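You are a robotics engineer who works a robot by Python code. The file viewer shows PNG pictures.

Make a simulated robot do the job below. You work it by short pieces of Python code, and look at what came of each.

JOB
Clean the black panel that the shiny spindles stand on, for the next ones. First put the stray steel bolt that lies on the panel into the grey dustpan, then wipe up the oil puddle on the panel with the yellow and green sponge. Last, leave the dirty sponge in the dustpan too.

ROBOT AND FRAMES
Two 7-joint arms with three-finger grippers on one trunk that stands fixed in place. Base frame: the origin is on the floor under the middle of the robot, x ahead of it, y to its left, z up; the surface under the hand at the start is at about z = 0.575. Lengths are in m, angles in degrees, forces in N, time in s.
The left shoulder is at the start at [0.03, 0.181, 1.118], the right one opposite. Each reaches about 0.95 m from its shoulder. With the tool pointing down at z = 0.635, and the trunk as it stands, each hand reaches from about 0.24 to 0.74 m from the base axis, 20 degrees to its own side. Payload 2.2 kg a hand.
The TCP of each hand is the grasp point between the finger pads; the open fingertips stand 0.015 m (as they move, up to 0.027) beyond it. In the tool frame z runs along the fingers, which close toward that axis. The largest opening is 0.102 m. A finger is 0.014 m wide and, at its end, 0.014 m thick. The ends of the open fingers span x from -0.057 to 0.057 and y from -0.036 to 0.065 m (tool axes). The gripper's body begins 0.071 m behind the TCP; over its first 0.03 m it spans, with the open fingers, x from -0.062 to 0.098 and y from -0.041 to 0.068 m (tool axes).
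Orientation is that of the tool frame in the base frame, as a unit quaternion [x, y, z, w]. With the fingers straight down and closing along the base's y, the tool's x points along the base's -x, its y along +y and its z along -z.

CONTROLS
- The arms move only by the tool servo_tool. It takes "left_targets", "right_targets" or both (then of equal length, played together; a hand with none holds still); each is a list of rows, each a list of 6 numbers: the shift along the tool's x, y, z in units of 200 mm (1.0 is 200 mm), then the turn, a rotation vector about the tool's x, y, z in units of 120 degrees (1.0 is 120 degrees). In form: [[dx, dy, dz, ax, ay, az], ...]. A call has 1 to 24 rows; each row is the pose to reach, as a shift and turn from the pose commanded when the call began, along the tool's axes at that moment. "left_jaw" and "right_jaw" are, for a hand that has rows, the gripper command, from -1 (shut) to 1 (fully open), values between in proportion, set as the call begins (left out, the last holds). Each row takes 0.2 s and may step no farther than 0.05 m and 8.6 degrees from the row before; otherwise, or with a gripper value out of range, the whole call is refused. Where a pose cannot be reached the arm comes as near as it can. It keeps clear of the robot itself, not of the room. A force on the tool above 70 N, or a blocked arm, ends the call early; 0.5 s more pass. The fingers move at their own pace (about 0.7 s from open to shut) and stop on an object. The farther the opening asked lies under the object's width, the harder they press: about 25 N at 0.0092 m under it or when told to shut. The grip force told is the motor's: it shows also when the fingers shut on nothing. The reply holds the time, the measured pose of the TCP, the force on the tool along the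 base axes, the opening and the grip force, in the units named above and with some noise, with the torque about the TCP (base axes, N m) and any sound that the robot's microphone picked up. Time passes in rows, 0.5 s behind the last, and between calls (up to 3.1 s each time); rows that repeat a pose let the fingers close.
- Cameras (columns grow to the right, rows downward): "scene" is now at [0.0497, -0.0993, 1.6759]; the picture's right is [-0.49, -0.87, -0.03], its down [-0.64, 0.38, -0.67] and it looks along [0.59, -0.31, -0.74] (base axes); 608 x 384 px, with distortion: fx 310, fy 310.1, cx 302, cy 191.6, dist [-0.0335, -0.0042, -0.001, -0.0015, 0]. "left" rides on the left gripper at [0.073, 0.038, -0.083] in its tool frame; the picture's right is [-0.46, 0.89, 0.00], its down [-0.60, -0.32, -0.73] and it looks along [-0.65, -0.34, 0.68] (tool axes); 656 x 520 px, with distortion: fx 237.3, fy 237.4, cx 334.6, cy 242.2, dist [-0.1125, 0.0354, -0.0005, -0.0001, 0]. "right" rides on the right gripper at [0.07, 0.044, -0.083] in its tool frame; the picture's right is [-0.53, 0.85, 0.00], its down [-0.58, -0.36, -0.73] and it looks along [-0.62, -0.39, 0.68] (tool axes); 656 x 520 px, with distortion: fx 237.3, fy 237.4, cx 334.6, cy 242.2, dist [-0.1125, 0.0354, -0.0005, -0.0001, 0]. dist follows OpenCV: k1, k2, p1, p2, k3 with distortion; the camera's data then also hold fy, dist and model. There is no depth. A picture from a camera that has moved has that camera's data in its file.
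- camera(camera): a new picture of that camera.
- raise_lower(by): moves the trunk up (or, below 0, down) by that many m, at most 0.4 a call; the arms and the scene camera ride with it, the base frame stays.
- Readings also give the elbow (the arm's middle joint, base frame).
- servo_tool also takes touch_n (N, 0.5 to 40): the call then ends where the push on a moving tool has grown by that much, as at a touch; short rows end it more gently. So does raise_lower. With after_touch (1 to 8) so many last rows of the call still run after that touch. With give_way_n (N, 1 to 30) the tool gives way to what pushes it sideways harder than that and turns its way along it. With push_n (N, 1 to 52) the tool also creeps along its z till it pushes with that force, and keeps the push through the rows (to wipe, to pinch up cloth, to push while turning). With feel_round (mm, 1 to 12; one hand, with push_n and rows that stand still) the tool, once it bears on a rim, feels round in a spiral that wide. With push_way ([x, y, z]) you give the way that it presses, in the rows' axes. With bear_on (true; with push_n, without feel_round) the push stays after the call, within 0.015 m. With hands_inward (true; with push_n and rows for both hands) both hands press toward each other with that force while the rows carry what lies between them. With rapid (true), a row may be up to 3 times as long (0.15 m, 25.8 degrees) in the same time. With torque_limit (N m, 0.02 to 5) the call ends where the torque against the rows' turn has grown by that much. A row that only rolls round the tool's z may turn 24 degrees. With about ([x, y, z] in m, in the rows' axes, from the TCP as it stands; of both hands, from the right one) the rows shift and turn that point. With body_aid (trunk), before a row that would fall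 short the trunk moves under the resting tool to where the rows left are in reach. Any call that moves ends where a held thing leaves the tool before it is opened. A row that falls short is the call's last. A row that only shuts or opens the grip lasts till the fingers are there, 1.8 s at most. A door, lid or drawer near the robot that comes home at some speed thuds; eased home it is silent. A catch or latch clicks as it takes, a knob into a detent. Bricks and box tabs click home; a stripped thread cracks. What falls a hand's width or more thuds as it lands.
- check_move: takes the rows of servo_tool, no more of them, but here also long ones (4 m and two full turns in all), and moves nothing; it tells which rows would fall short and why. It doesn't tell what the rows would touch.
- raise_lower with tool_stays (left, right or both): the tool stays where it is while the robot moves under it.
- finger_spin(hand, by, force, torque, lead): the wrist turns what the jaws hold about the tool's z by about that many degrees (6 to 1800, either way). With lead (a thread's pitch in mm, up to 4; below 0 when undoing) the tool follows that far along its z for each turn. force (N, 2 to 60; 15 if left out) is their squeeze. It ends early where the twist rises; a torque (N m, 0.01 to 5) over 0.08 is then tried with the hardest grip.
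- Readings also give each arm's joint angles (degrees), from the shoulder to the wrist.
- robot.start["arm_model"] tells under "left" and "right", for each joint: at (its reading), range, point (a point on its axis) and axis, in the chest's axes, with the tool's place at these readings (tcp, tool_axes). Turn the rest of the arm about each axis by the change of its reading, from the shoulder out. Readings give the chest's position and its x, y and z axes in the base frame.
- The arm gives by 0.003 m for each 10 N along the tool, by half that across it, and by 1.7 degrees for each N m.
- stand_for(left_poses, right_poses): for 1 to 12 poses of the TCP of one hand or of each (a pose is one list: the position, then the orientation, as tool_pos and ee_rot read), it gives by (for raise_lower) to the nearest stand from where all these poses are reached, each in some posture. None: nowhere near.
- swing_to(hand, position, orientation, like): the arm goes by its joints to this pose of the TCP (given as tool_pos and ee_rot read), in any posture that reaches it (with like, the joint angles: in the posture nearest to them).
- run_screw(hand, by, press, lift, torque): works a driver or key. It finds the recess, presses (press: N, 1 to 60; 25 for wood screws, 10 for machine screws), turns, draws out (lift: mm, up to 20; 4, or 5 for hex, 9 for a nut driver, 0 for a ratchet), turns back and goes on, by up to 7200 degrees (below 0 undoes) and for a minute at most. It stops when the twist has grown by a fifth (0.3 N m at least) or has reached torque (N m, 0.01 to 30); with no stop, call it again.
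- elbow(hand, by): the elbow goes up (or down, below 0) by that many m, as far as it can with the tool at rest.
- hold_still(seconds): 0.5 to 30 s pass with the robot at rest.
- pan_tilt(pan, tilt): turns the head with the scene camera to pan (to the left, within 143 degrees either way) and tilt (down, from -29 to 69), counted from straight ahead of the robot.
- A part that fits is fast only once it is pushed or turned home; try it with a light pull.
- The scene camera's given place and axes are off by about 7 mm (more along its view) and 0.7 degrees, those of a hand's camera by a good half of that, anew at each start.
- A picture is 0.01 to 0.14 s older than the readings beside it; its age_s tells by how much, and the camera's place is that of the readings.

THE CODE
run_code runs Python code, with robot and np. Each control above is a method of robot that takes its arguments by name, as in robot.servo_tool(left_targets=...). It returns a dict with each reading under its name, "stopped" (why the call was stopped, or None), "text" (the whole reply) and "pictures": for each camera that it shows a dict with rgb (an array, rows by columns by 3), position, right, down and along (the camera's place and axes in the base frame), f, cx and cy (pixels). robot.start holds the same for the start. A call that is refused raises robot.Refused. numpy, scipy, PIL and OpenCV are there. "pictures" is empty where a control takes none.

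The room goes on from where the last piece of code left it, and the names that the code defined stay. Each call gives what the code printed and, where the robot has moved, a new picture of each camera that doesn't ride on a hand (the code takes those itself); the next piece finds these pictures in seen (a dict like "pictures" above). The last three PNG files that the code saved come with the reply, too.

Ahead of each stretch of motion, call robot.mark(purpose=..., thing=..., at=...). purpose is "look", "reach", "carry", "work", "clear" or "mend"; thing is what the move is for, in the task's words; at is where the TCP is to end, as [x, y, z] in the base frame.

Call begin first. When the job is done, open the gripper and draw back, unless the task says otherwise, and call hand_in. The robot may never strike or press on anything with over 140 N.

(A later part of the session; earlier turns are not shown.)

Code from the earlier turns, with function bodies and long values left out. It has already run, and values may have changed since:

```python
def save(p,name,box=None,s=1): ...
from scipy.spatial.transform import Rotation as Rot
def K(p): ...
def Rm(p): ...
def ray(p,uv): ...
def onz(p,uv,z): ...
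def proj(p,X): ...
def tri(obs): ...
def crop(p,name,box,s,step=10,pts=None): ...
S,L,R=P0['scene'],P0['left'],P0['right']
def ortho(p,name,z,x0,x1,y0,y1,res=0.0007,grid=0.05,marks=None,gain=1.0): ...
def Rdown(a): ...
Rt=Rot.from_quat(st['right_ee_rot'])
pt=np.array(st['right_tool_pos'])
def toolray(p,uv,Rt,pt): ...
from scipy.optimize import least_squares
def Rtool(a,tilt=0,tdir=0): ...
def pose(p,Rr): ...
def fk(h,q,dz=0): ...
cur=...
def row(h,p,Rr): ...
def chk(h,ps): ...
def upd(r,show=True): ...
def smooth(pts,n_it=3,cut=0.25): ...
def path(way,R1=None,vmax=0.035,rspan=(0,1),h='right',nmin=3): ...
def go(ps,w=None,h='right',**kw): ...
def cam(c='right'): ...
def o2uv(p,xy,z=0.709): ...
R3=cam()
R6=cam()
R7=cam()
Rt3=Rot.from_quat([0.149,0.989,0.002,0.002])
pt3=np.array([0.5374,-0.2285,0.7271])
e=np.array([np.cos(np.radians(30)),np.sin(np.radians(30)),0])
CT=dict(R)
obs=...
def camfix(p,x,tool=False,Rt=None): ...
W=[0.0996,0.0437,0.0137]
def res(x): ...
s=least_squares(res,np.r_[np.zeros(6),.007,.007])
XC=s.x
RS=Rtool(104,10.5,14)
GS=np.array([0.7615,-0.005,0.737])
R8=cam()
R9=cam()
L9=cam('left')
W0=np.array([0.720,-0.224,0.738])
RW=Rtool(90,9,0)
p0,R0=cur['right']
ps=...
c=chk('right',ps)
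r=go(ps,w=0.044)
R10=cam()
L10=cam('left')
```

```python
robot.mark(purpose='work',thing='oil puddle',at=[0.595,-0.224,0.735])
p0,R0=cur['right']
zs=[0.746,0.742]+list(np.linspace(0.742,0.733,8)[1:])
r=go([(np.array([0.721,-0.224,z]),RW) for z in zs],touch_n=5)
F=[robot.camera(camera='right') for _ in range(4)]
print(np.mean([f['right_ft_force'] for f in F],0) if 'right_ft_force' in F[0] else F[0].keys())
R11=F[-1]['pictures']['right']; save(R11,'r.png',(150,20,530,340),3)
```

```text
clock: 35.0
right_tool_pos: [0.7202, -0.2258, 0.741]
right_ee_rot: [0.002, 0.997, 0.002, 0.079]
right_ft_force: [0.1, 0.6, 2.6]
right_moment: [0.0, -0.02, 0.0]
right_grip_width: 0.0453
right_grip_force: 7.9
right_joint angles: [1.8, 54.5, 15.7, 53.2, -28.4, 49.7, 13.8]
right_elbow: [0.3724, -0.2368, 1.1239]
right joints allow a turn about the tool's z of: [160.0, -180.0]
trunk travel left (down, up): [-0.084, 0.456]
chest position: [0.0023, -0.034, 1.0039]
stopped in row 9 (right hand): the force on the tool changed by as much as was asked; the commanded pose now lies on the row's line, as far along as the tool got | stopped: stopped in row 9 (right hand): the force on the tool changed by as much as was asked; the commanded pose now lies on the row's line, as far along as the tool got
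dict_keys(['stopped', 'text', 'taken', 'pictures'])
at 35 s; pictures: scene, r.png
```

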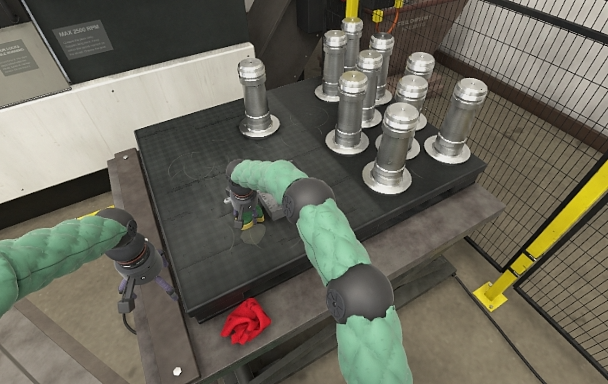

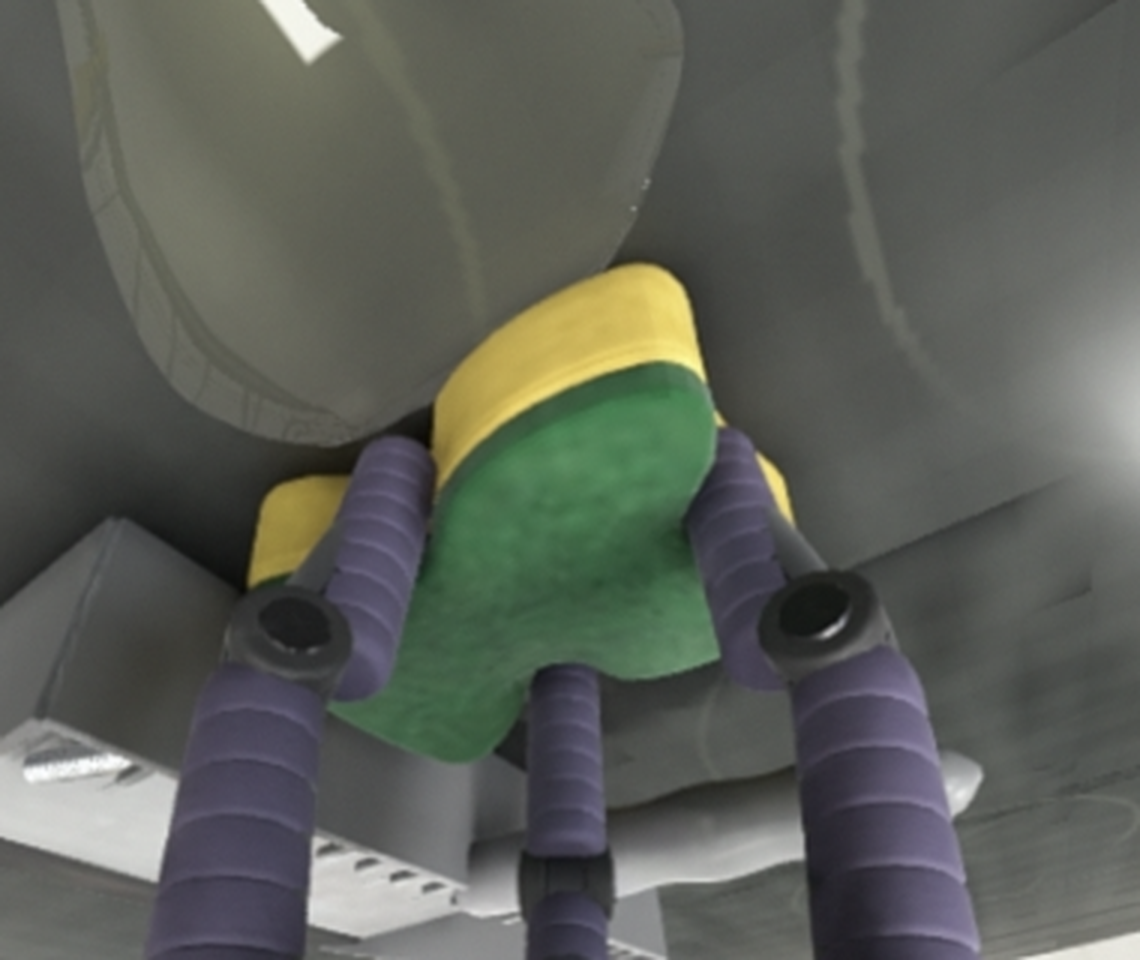

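```python
def wipe(way,n=24,f=4.5):
    p0,R0=cur['right']
    P=smooth([p0]+[[x,y,p0[2]] for x,y in way],cut=0.2); s=np.r_[0,np.cumsum(np.linalg.norm(np.diff(P,axis=0),axis=1))]
    v=np.ones(n); v[0]=v[-1]=0.5; u=np.cumsum(v)/v.sum()
    ps=[(np.array([np.interp(t*s[-1],s,P[:,k]) for k in range(3)]),R0) for t in u]
    return go(ps,push_n=f,push_way=R0.inv().apply([0,0,-1]).tolist())
robot.mark(purpose='work',thing='oil puddle',at=[0.592,-0.215,0.739])
r=wipe([[0.66,-0.225],[0.61,-0.224],[0.592,-0.215]],n=18)
R12=cam(); save(R12,'r.png',None,2)
L12=cam('left'); save(L12,'l.png',(160,200,320,330),7)
ortho(camfix(R12,XC),'o.png',0.700,0.52,0.80,-0.34,-0.08,res=0.0003,grid=0.02,gain=1.5)
```

```text
clock: 39.1
right_tool_pos: [0.5915, -0.2144, 0.7406]
right_ee_rot: [0.002, 0.997, 0.0, 0.081]
right_ft_force: [2.3, -0.7, 4.6]
right_moment: [-0.07, -0.09, 0.0]
right_grip_width: 0.0453
right_grip_force: 9.0
right_joint angles: [1.2, 30.1, 31.8, 79.5, -39.9, 34.8, 29.6]
right_elbow: [0.3064, -0.2601, 1.2016]
right joints allow a turn about the tool's z of: [150.0, -200.0]
trunk travel left (down, up): [-0.084, 0.456]
chest position: [0.0041, -0.034, 1.0035] | stopped: None
at 39 s; pictures: scene, r.png, l.png, o.png
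```

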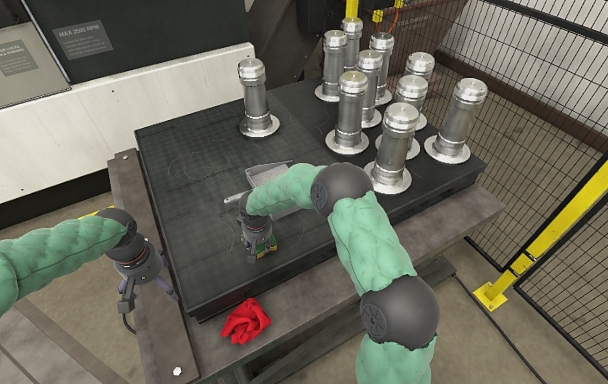

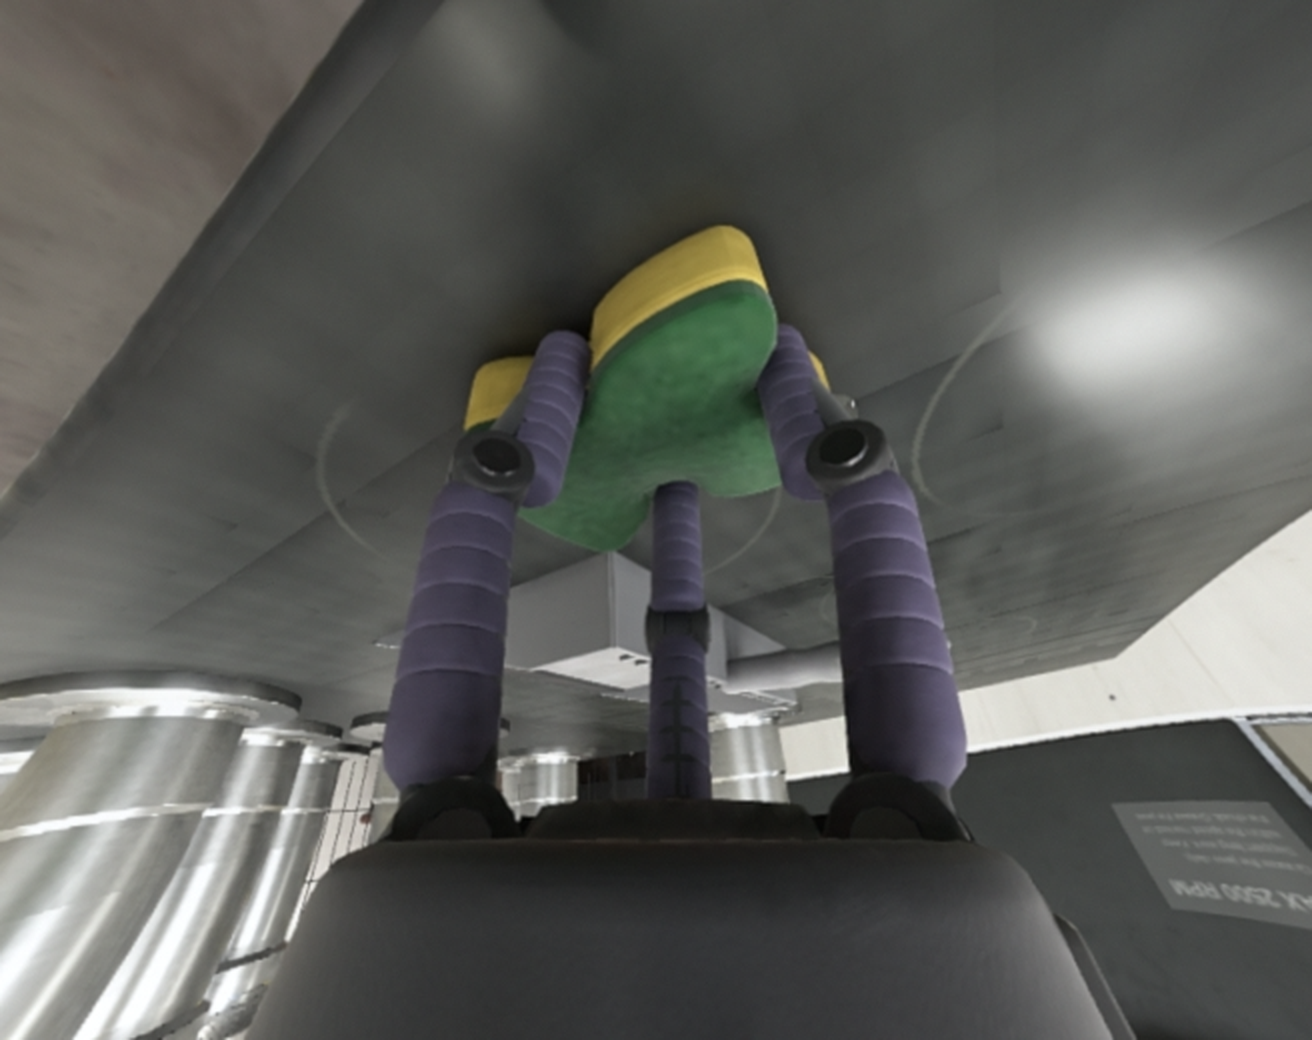

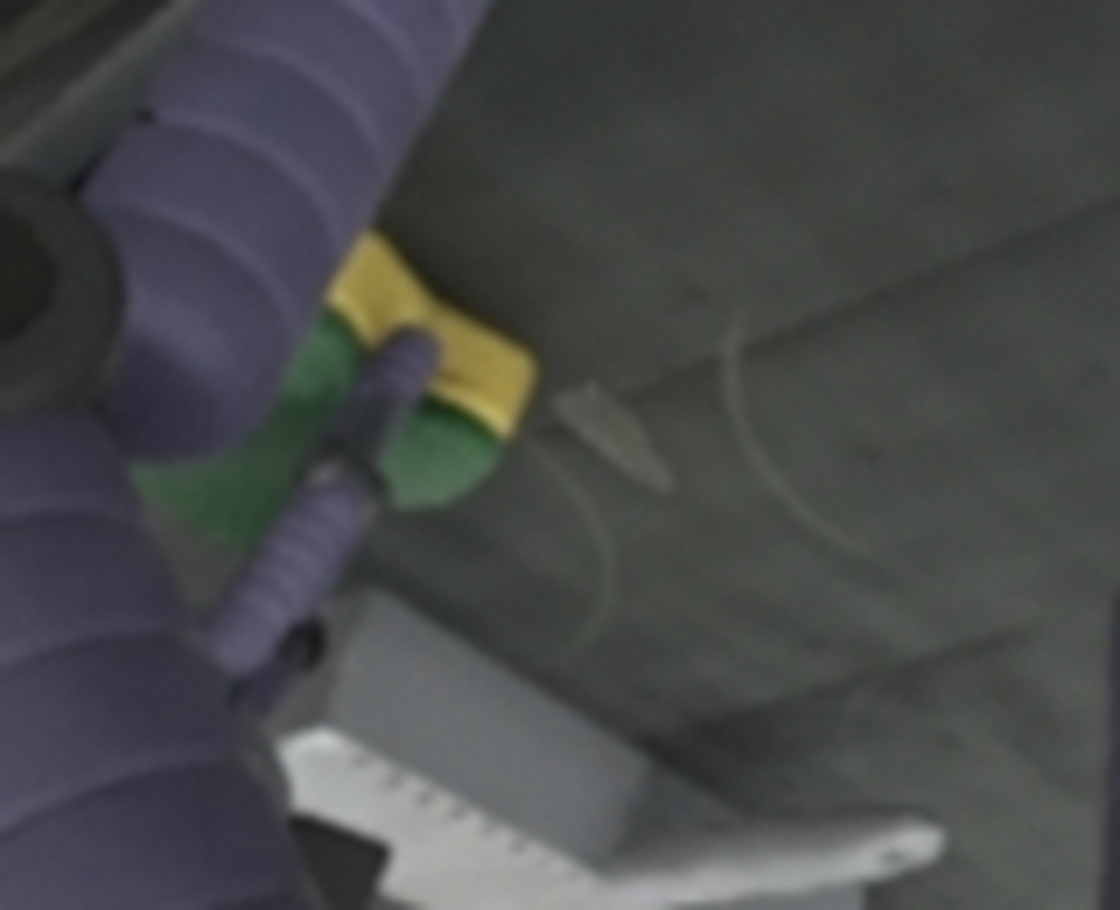

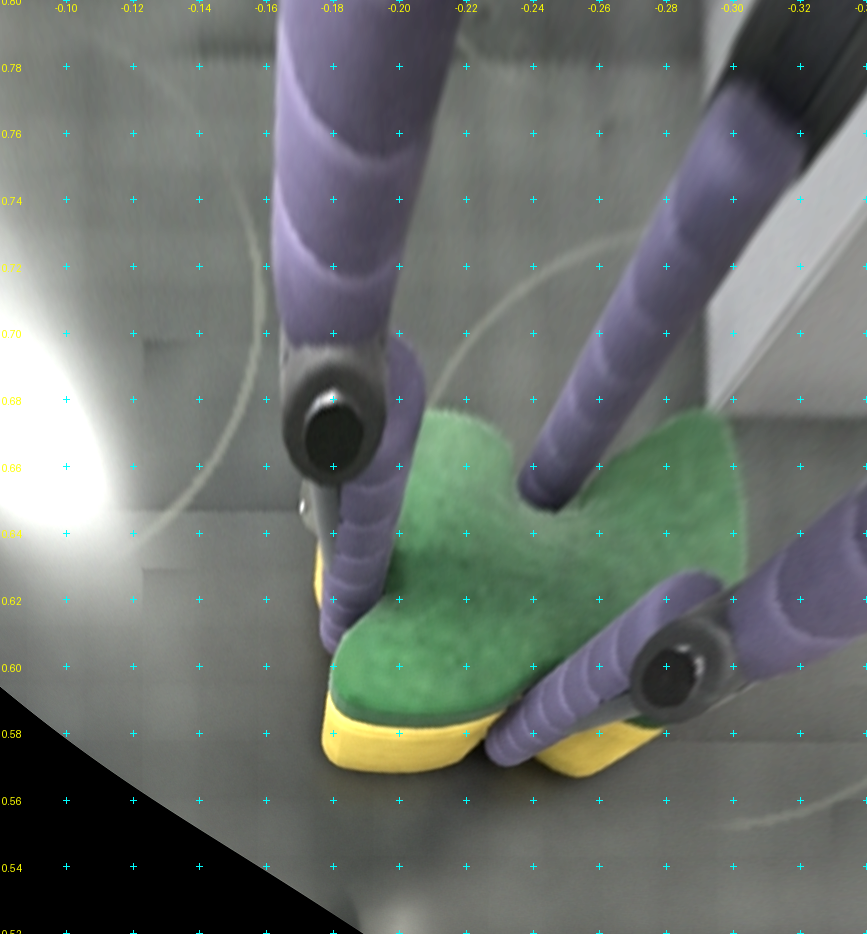

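```python
robot.mark(purpose='work',thing='oil puddle',at=[0.718,-0.178,0.739])
r=wipe([[0.584,-0.196],[0.598,-0.178],[0.65,-0.178],[0.718,-0.178]],n=21)
R13=cam(); save(R13,'r.png',None,2)
L13=cam('left'); save(L13,'l.png',(160,200,320,330),7)
ortho(camfix(R13,XC),'o.png',0.700,0.52,0.80,-0.34,-0.08,res=0.0003,grid=0.02,gain=1.5)
```

```text
clock: 43.8
right_tool_pos: [0.717, -0.1774, 0.7374]
right_ee_rot: [0.002, 0.997, 0.001, 0.077]
right_ft_force: [-2.9, 0.3, 5.0]
right_moment: [0.02, 0.06, -0.05]
right_grip_width: 0.0453
right_grip_force: 9.6
right_joint angles: [-2.0, 55.6, 17.3, 52.3, -29.2, 49.8, 18.6]
right_elbow: [0.3733, -0.2108, 1.1224]
right joints allow a turn about the tool's z of: [160.0, -180.0]
trunk travel left (down, up): [-0.084, 0.456]
chest position: [0.0042, -0.0337, 1.0035] | stopped: None
at 44 s; pictures: scene, r.png, l.png, o.png
```

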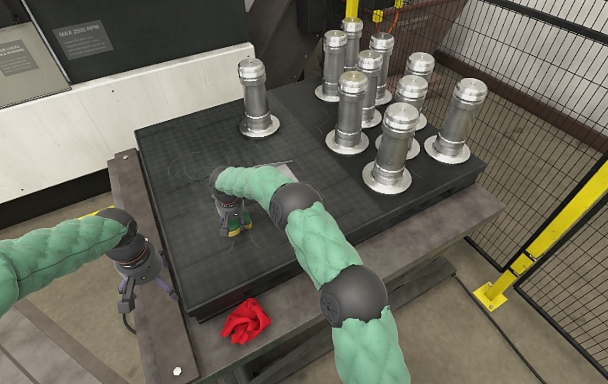

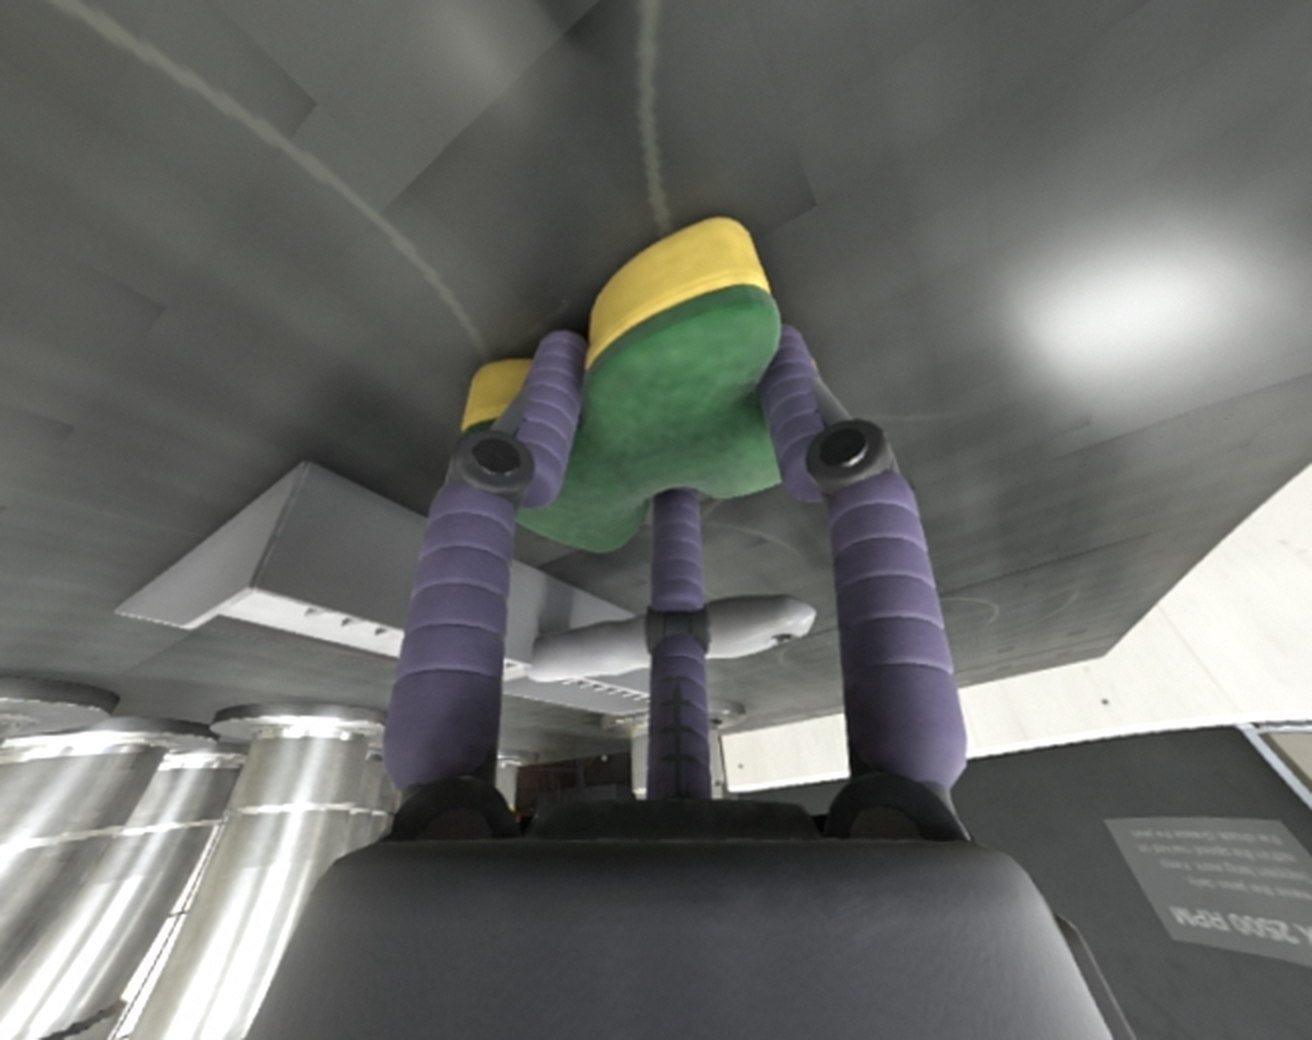

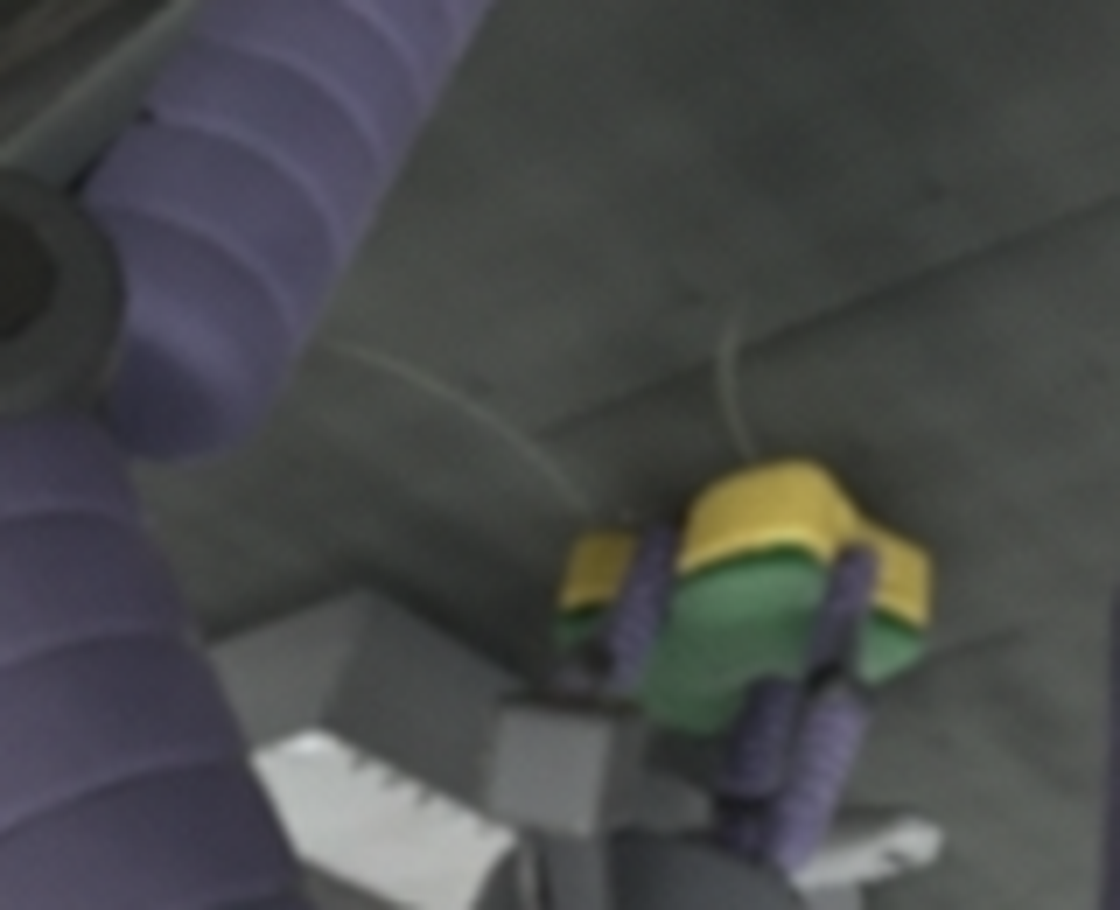

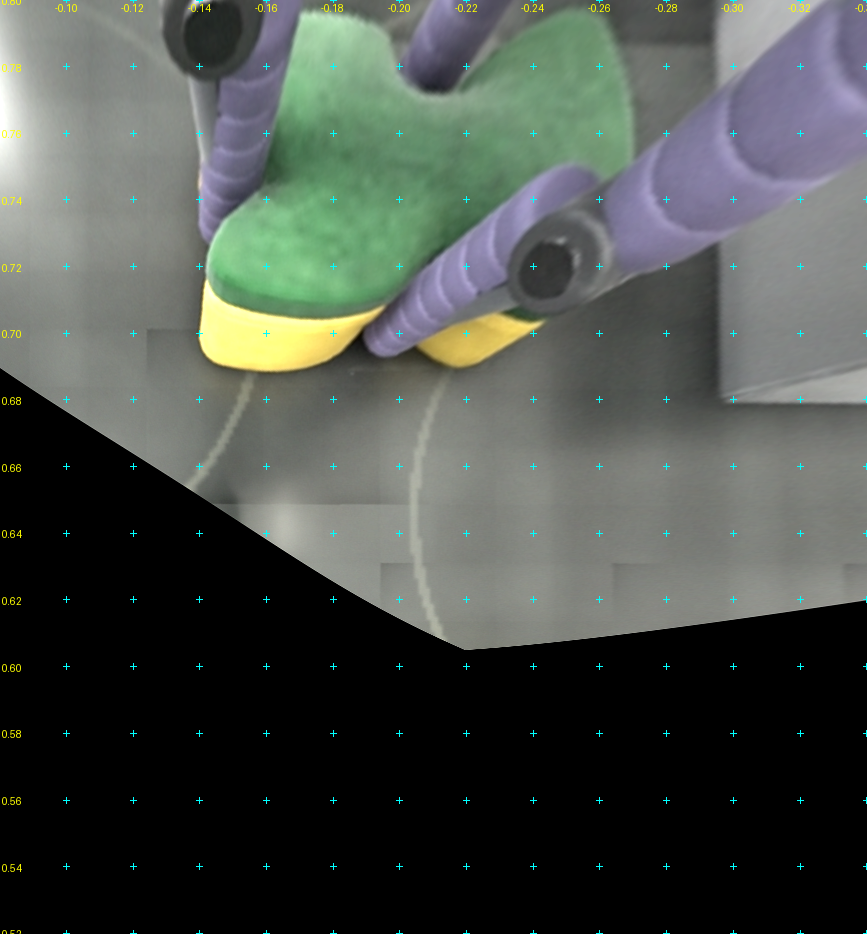

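```python
def camavg(c,n=8):
    ps=[cam(c) for _ in range(n)]; q=dict(ps[0]); q['rgb']=np.mean([p['rgb'] for p in ps],0).round().astype('u1'); return q
def enh(p,lo,hi):
    q=dict(p); q['rgb']=np.clip((p['rgb'].astype(float)-lo)*255/(hi-lo),0,255).astype('u1'); return q
A=camavg('right'); crop(enh(A,30,130),'r.png',(230,100,340,200),10); crop(enh(A,40,140),'r2.png',(0,0,420,260),3,step=20)
A2=camavg('scene'); crop(enh(A2,30,130),'s.png',(200,200,300,290),10)
```

```text
at 44 s; pictures: r.png, r2.png, s.png
```

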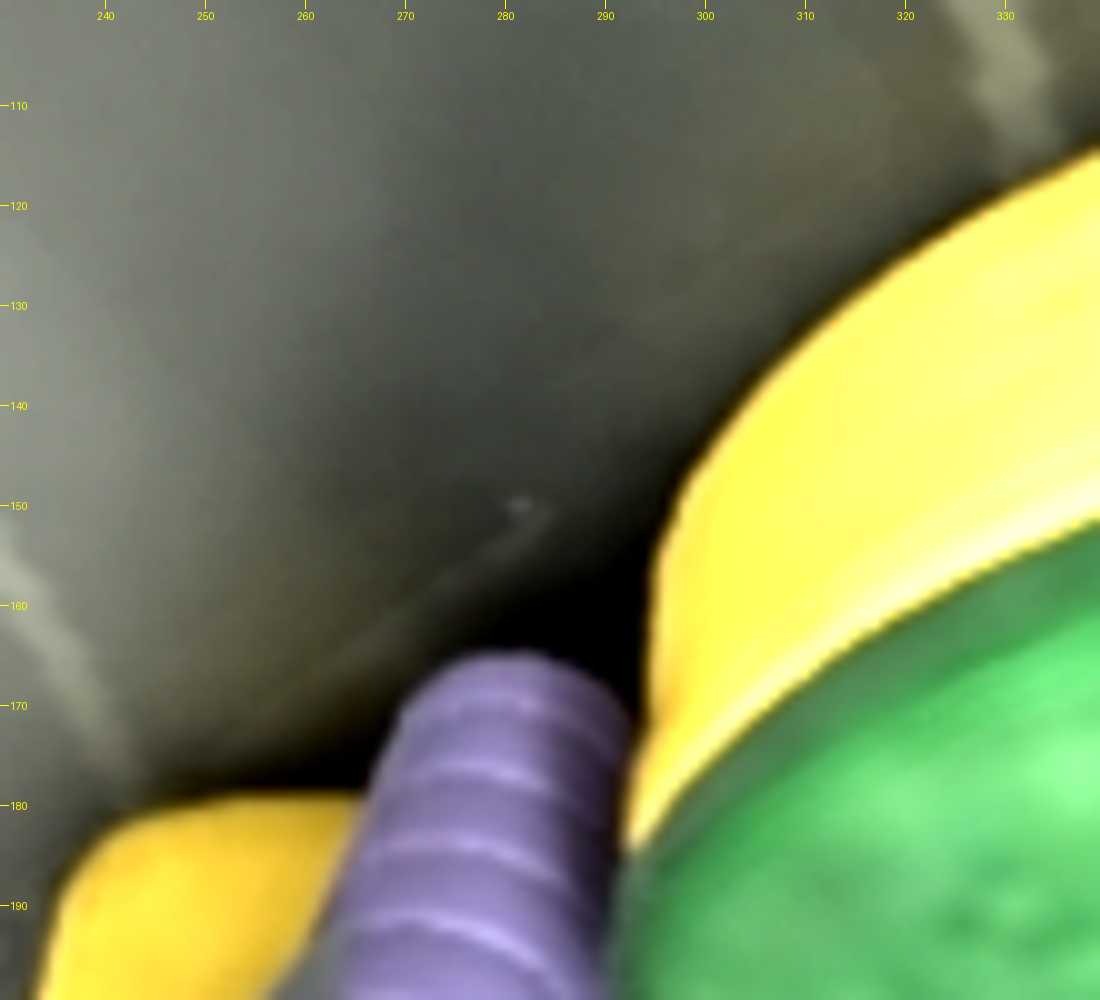

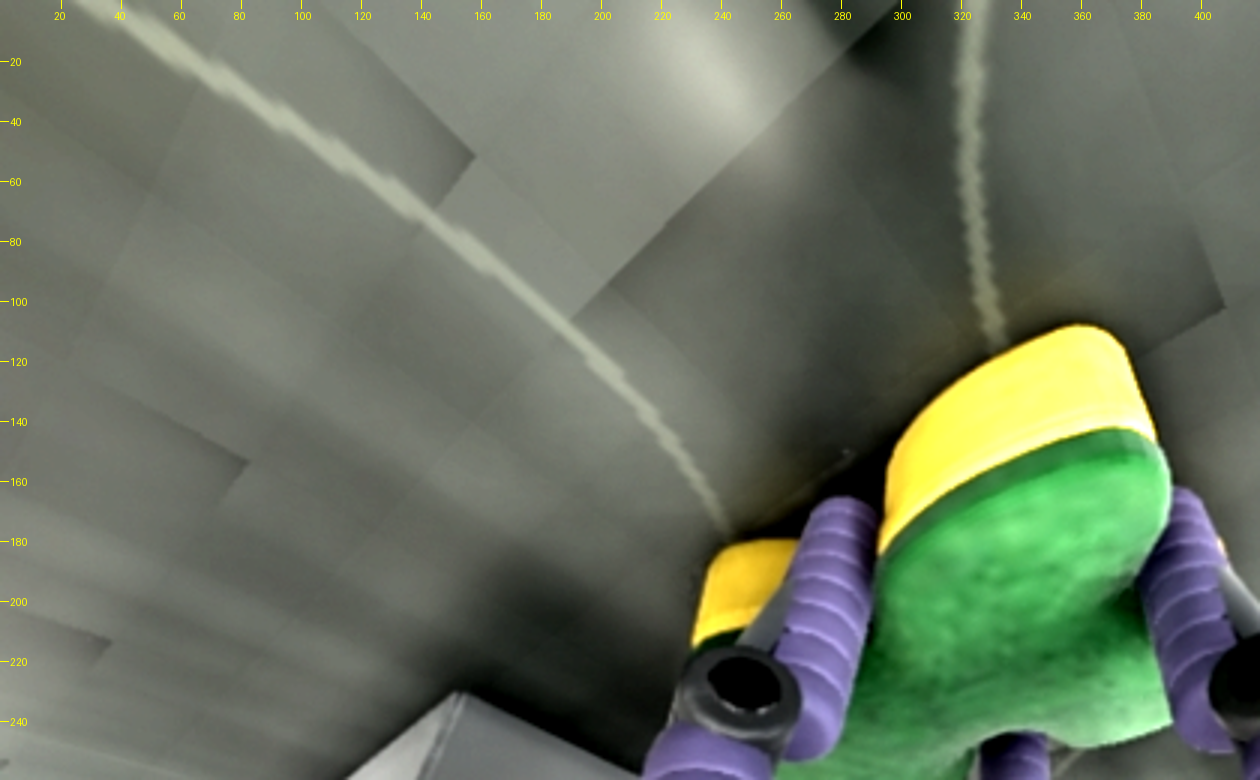

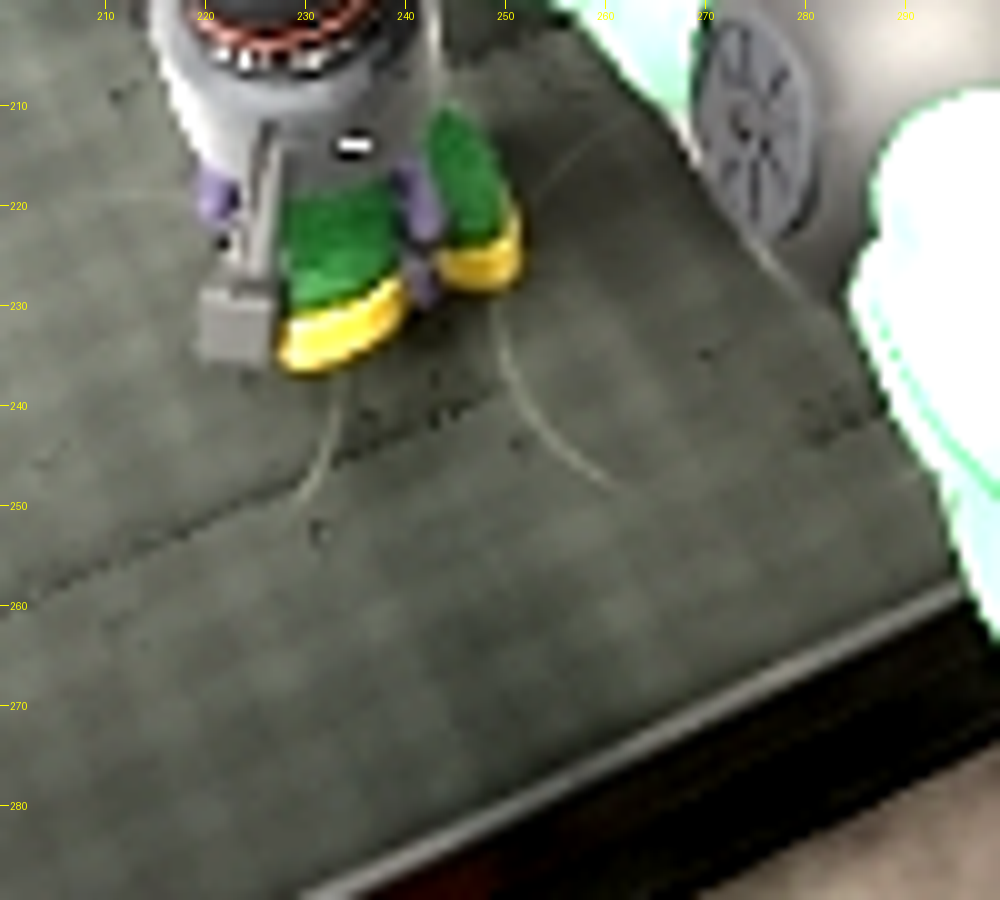

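```python
robot.mark(purpose='work',thing='oil puddle',at=[0.605,-0.224,0.738])
r=wipe([[0.672,-0.178],[0.660,-0.224],[0.605,-0.224]],n=20)
R14=camavg('right'); save(R14,'r.png',None,2)
L14=camavg('left'); crop(enh(L14,30,130),'l.png',(180,210,330,330),8)
ortho(camfix(R14,XC),'o.png',0.700,0.52,0.80,-0.34,-0.08,res=0.0003,grid=0.02,gain=1.5)
```

```text
clock: 48.3
right_tool_pos: [0.6074, -0.2253, 0.7396]
right_ee_rot: [0.002, 0.997, 0.001, 0.082]
right_ft_force: [2.0, 0.1, 4.8]
right_moment: [0.07, -0.08, 0.03]
right_grip_width: 0.0453
right_grip_force: 8.8
right_joint angles: [2.2, 31.9, 30.7, 76.6, -38.0, 35.8, 26.3]
right_elbow: [0.3139, -0.2641, 1.1958]
right joints allow a turn about the tool's z of: [160.0, -190.0]
trunk travel left (down, up): [-0.084, 0.456]
chest position: [0.0042, -0.034, 1.0035] | stopped: None
at 48 s; pictures: scene, r.png, l.png, o.png
```

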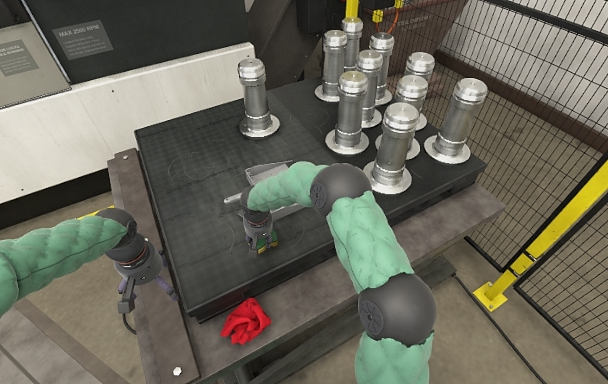

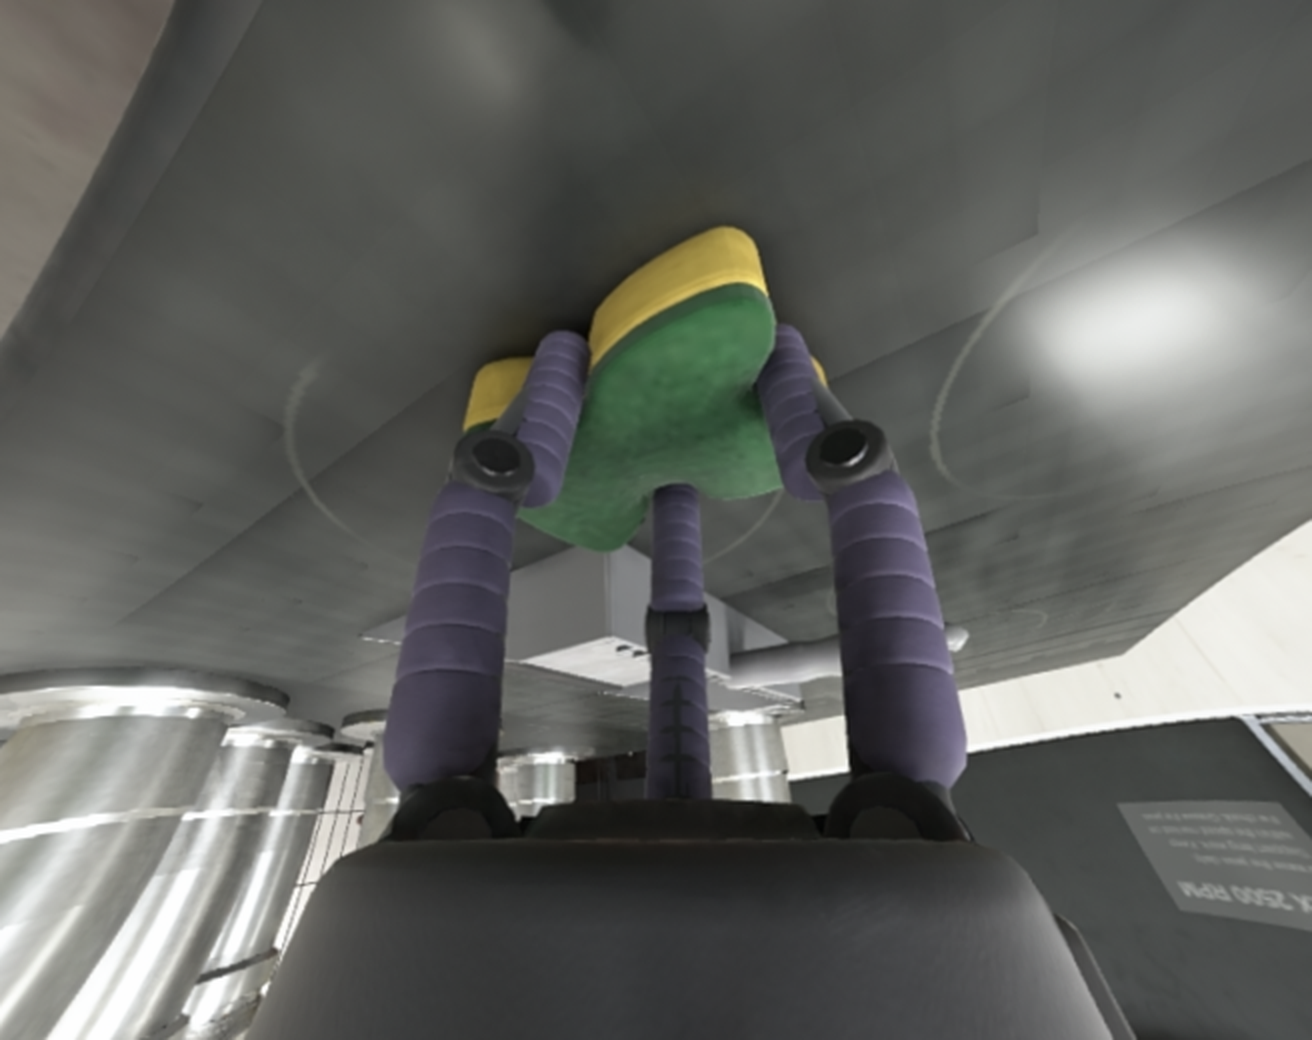

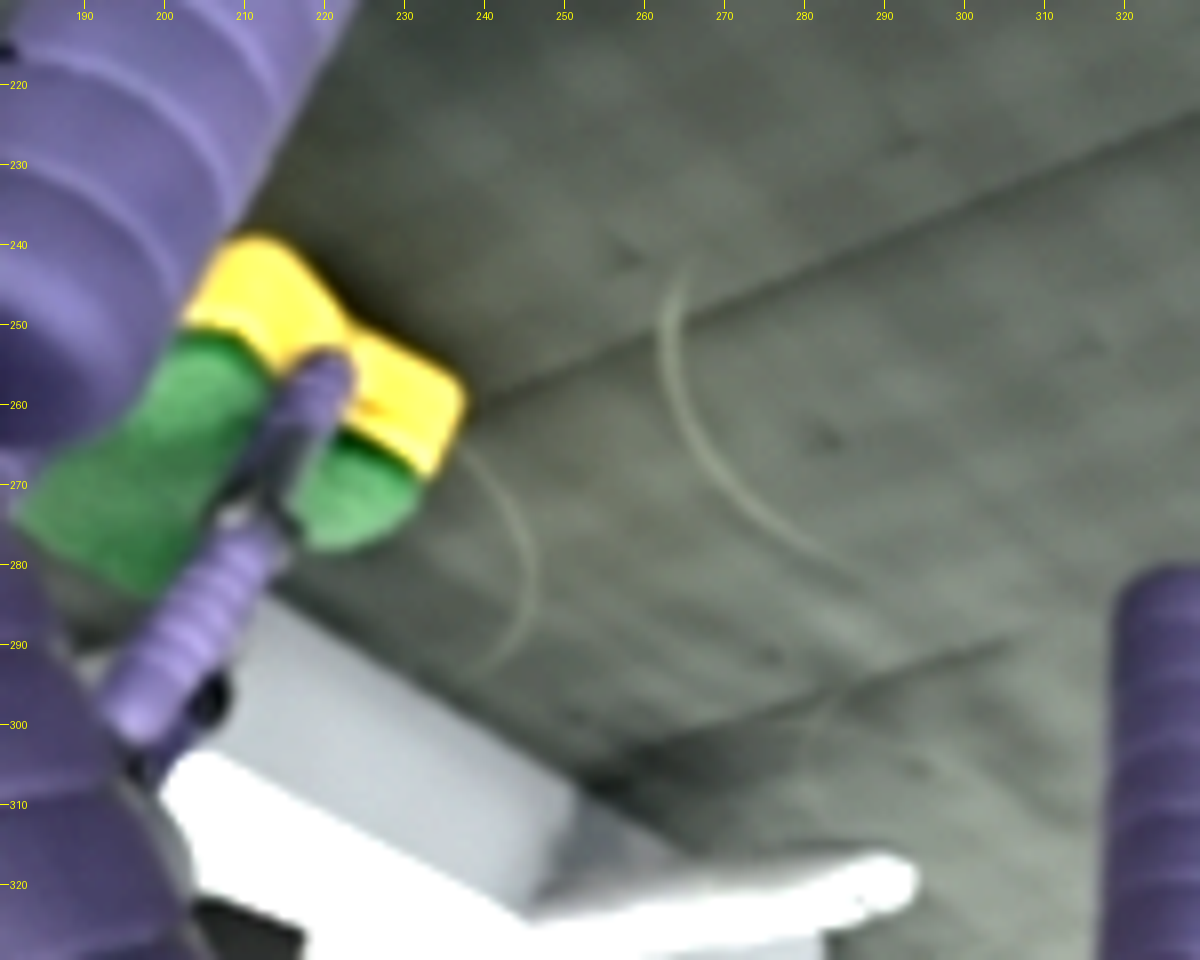

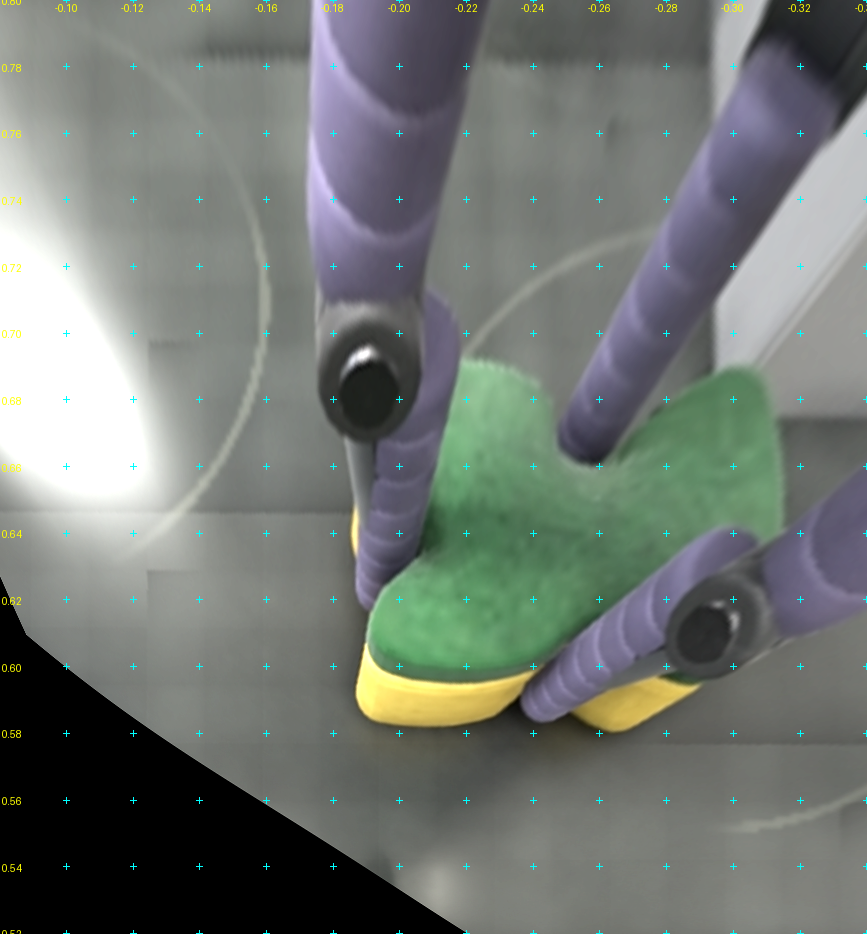

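```python
ortho(camfix(R6,XC),'o2.png',0.71,0.64,0.94,-0.53,-0.25,res=0.0004,grid=0.02)
DP=np.array([0.777,-0.384,0.744]); RD=Rtool(90,13,-6)
robot.mark(purpose='carry',thing='dirty sponge',at=DP.tolist())
p0,R0=cur['right']
ps=path([[p0[0]+0.003,p0[1]-0.002,0.80],[0.675,-0.275,0.822]],Rtool(90,10,-2),vmax=0.035)
print(chk('right',ps+[(DP+[-0.01,0,0.07],RD),(DP,RD)]))
r=go(ps)
R15=camavg('right'); crop(enh(R15,30,150),'r.png',(60,0,560,330),3,step=20)
L15=camavg('left'); crop(enh(L15,30,130),'l.png',(180,210,330,330),8)
```

```text
every row is in reach
clock: 50.2
right_tool_pos: [0.6744, -0.2733, 0.8177]
right_ee_rot: [0.0, 0.997, -0.002, 0.081]
right_ft_force: [-1.1, 0.0, 0.7]
right_moment: [0.0, 0.03, 0.01]
right_grip_width: 0.0447
right_grip_force: 7.8
right_joint angles: [3.3, 37.5, 19.5, 65.2, -28.5, 49.9, 12.0]
right_elbow: [0.3193, -0.274, 1.1998]
right joints allow a turn about the tool's z of: [160.0, -180.0]
trunk travel left (down, up): [-0.084, 0.456]
chest position: [0.0045, -0.0342, 1.0035] | stopped: None
at 50 s; pictures: scene, o2.png, r.png, l.png
```

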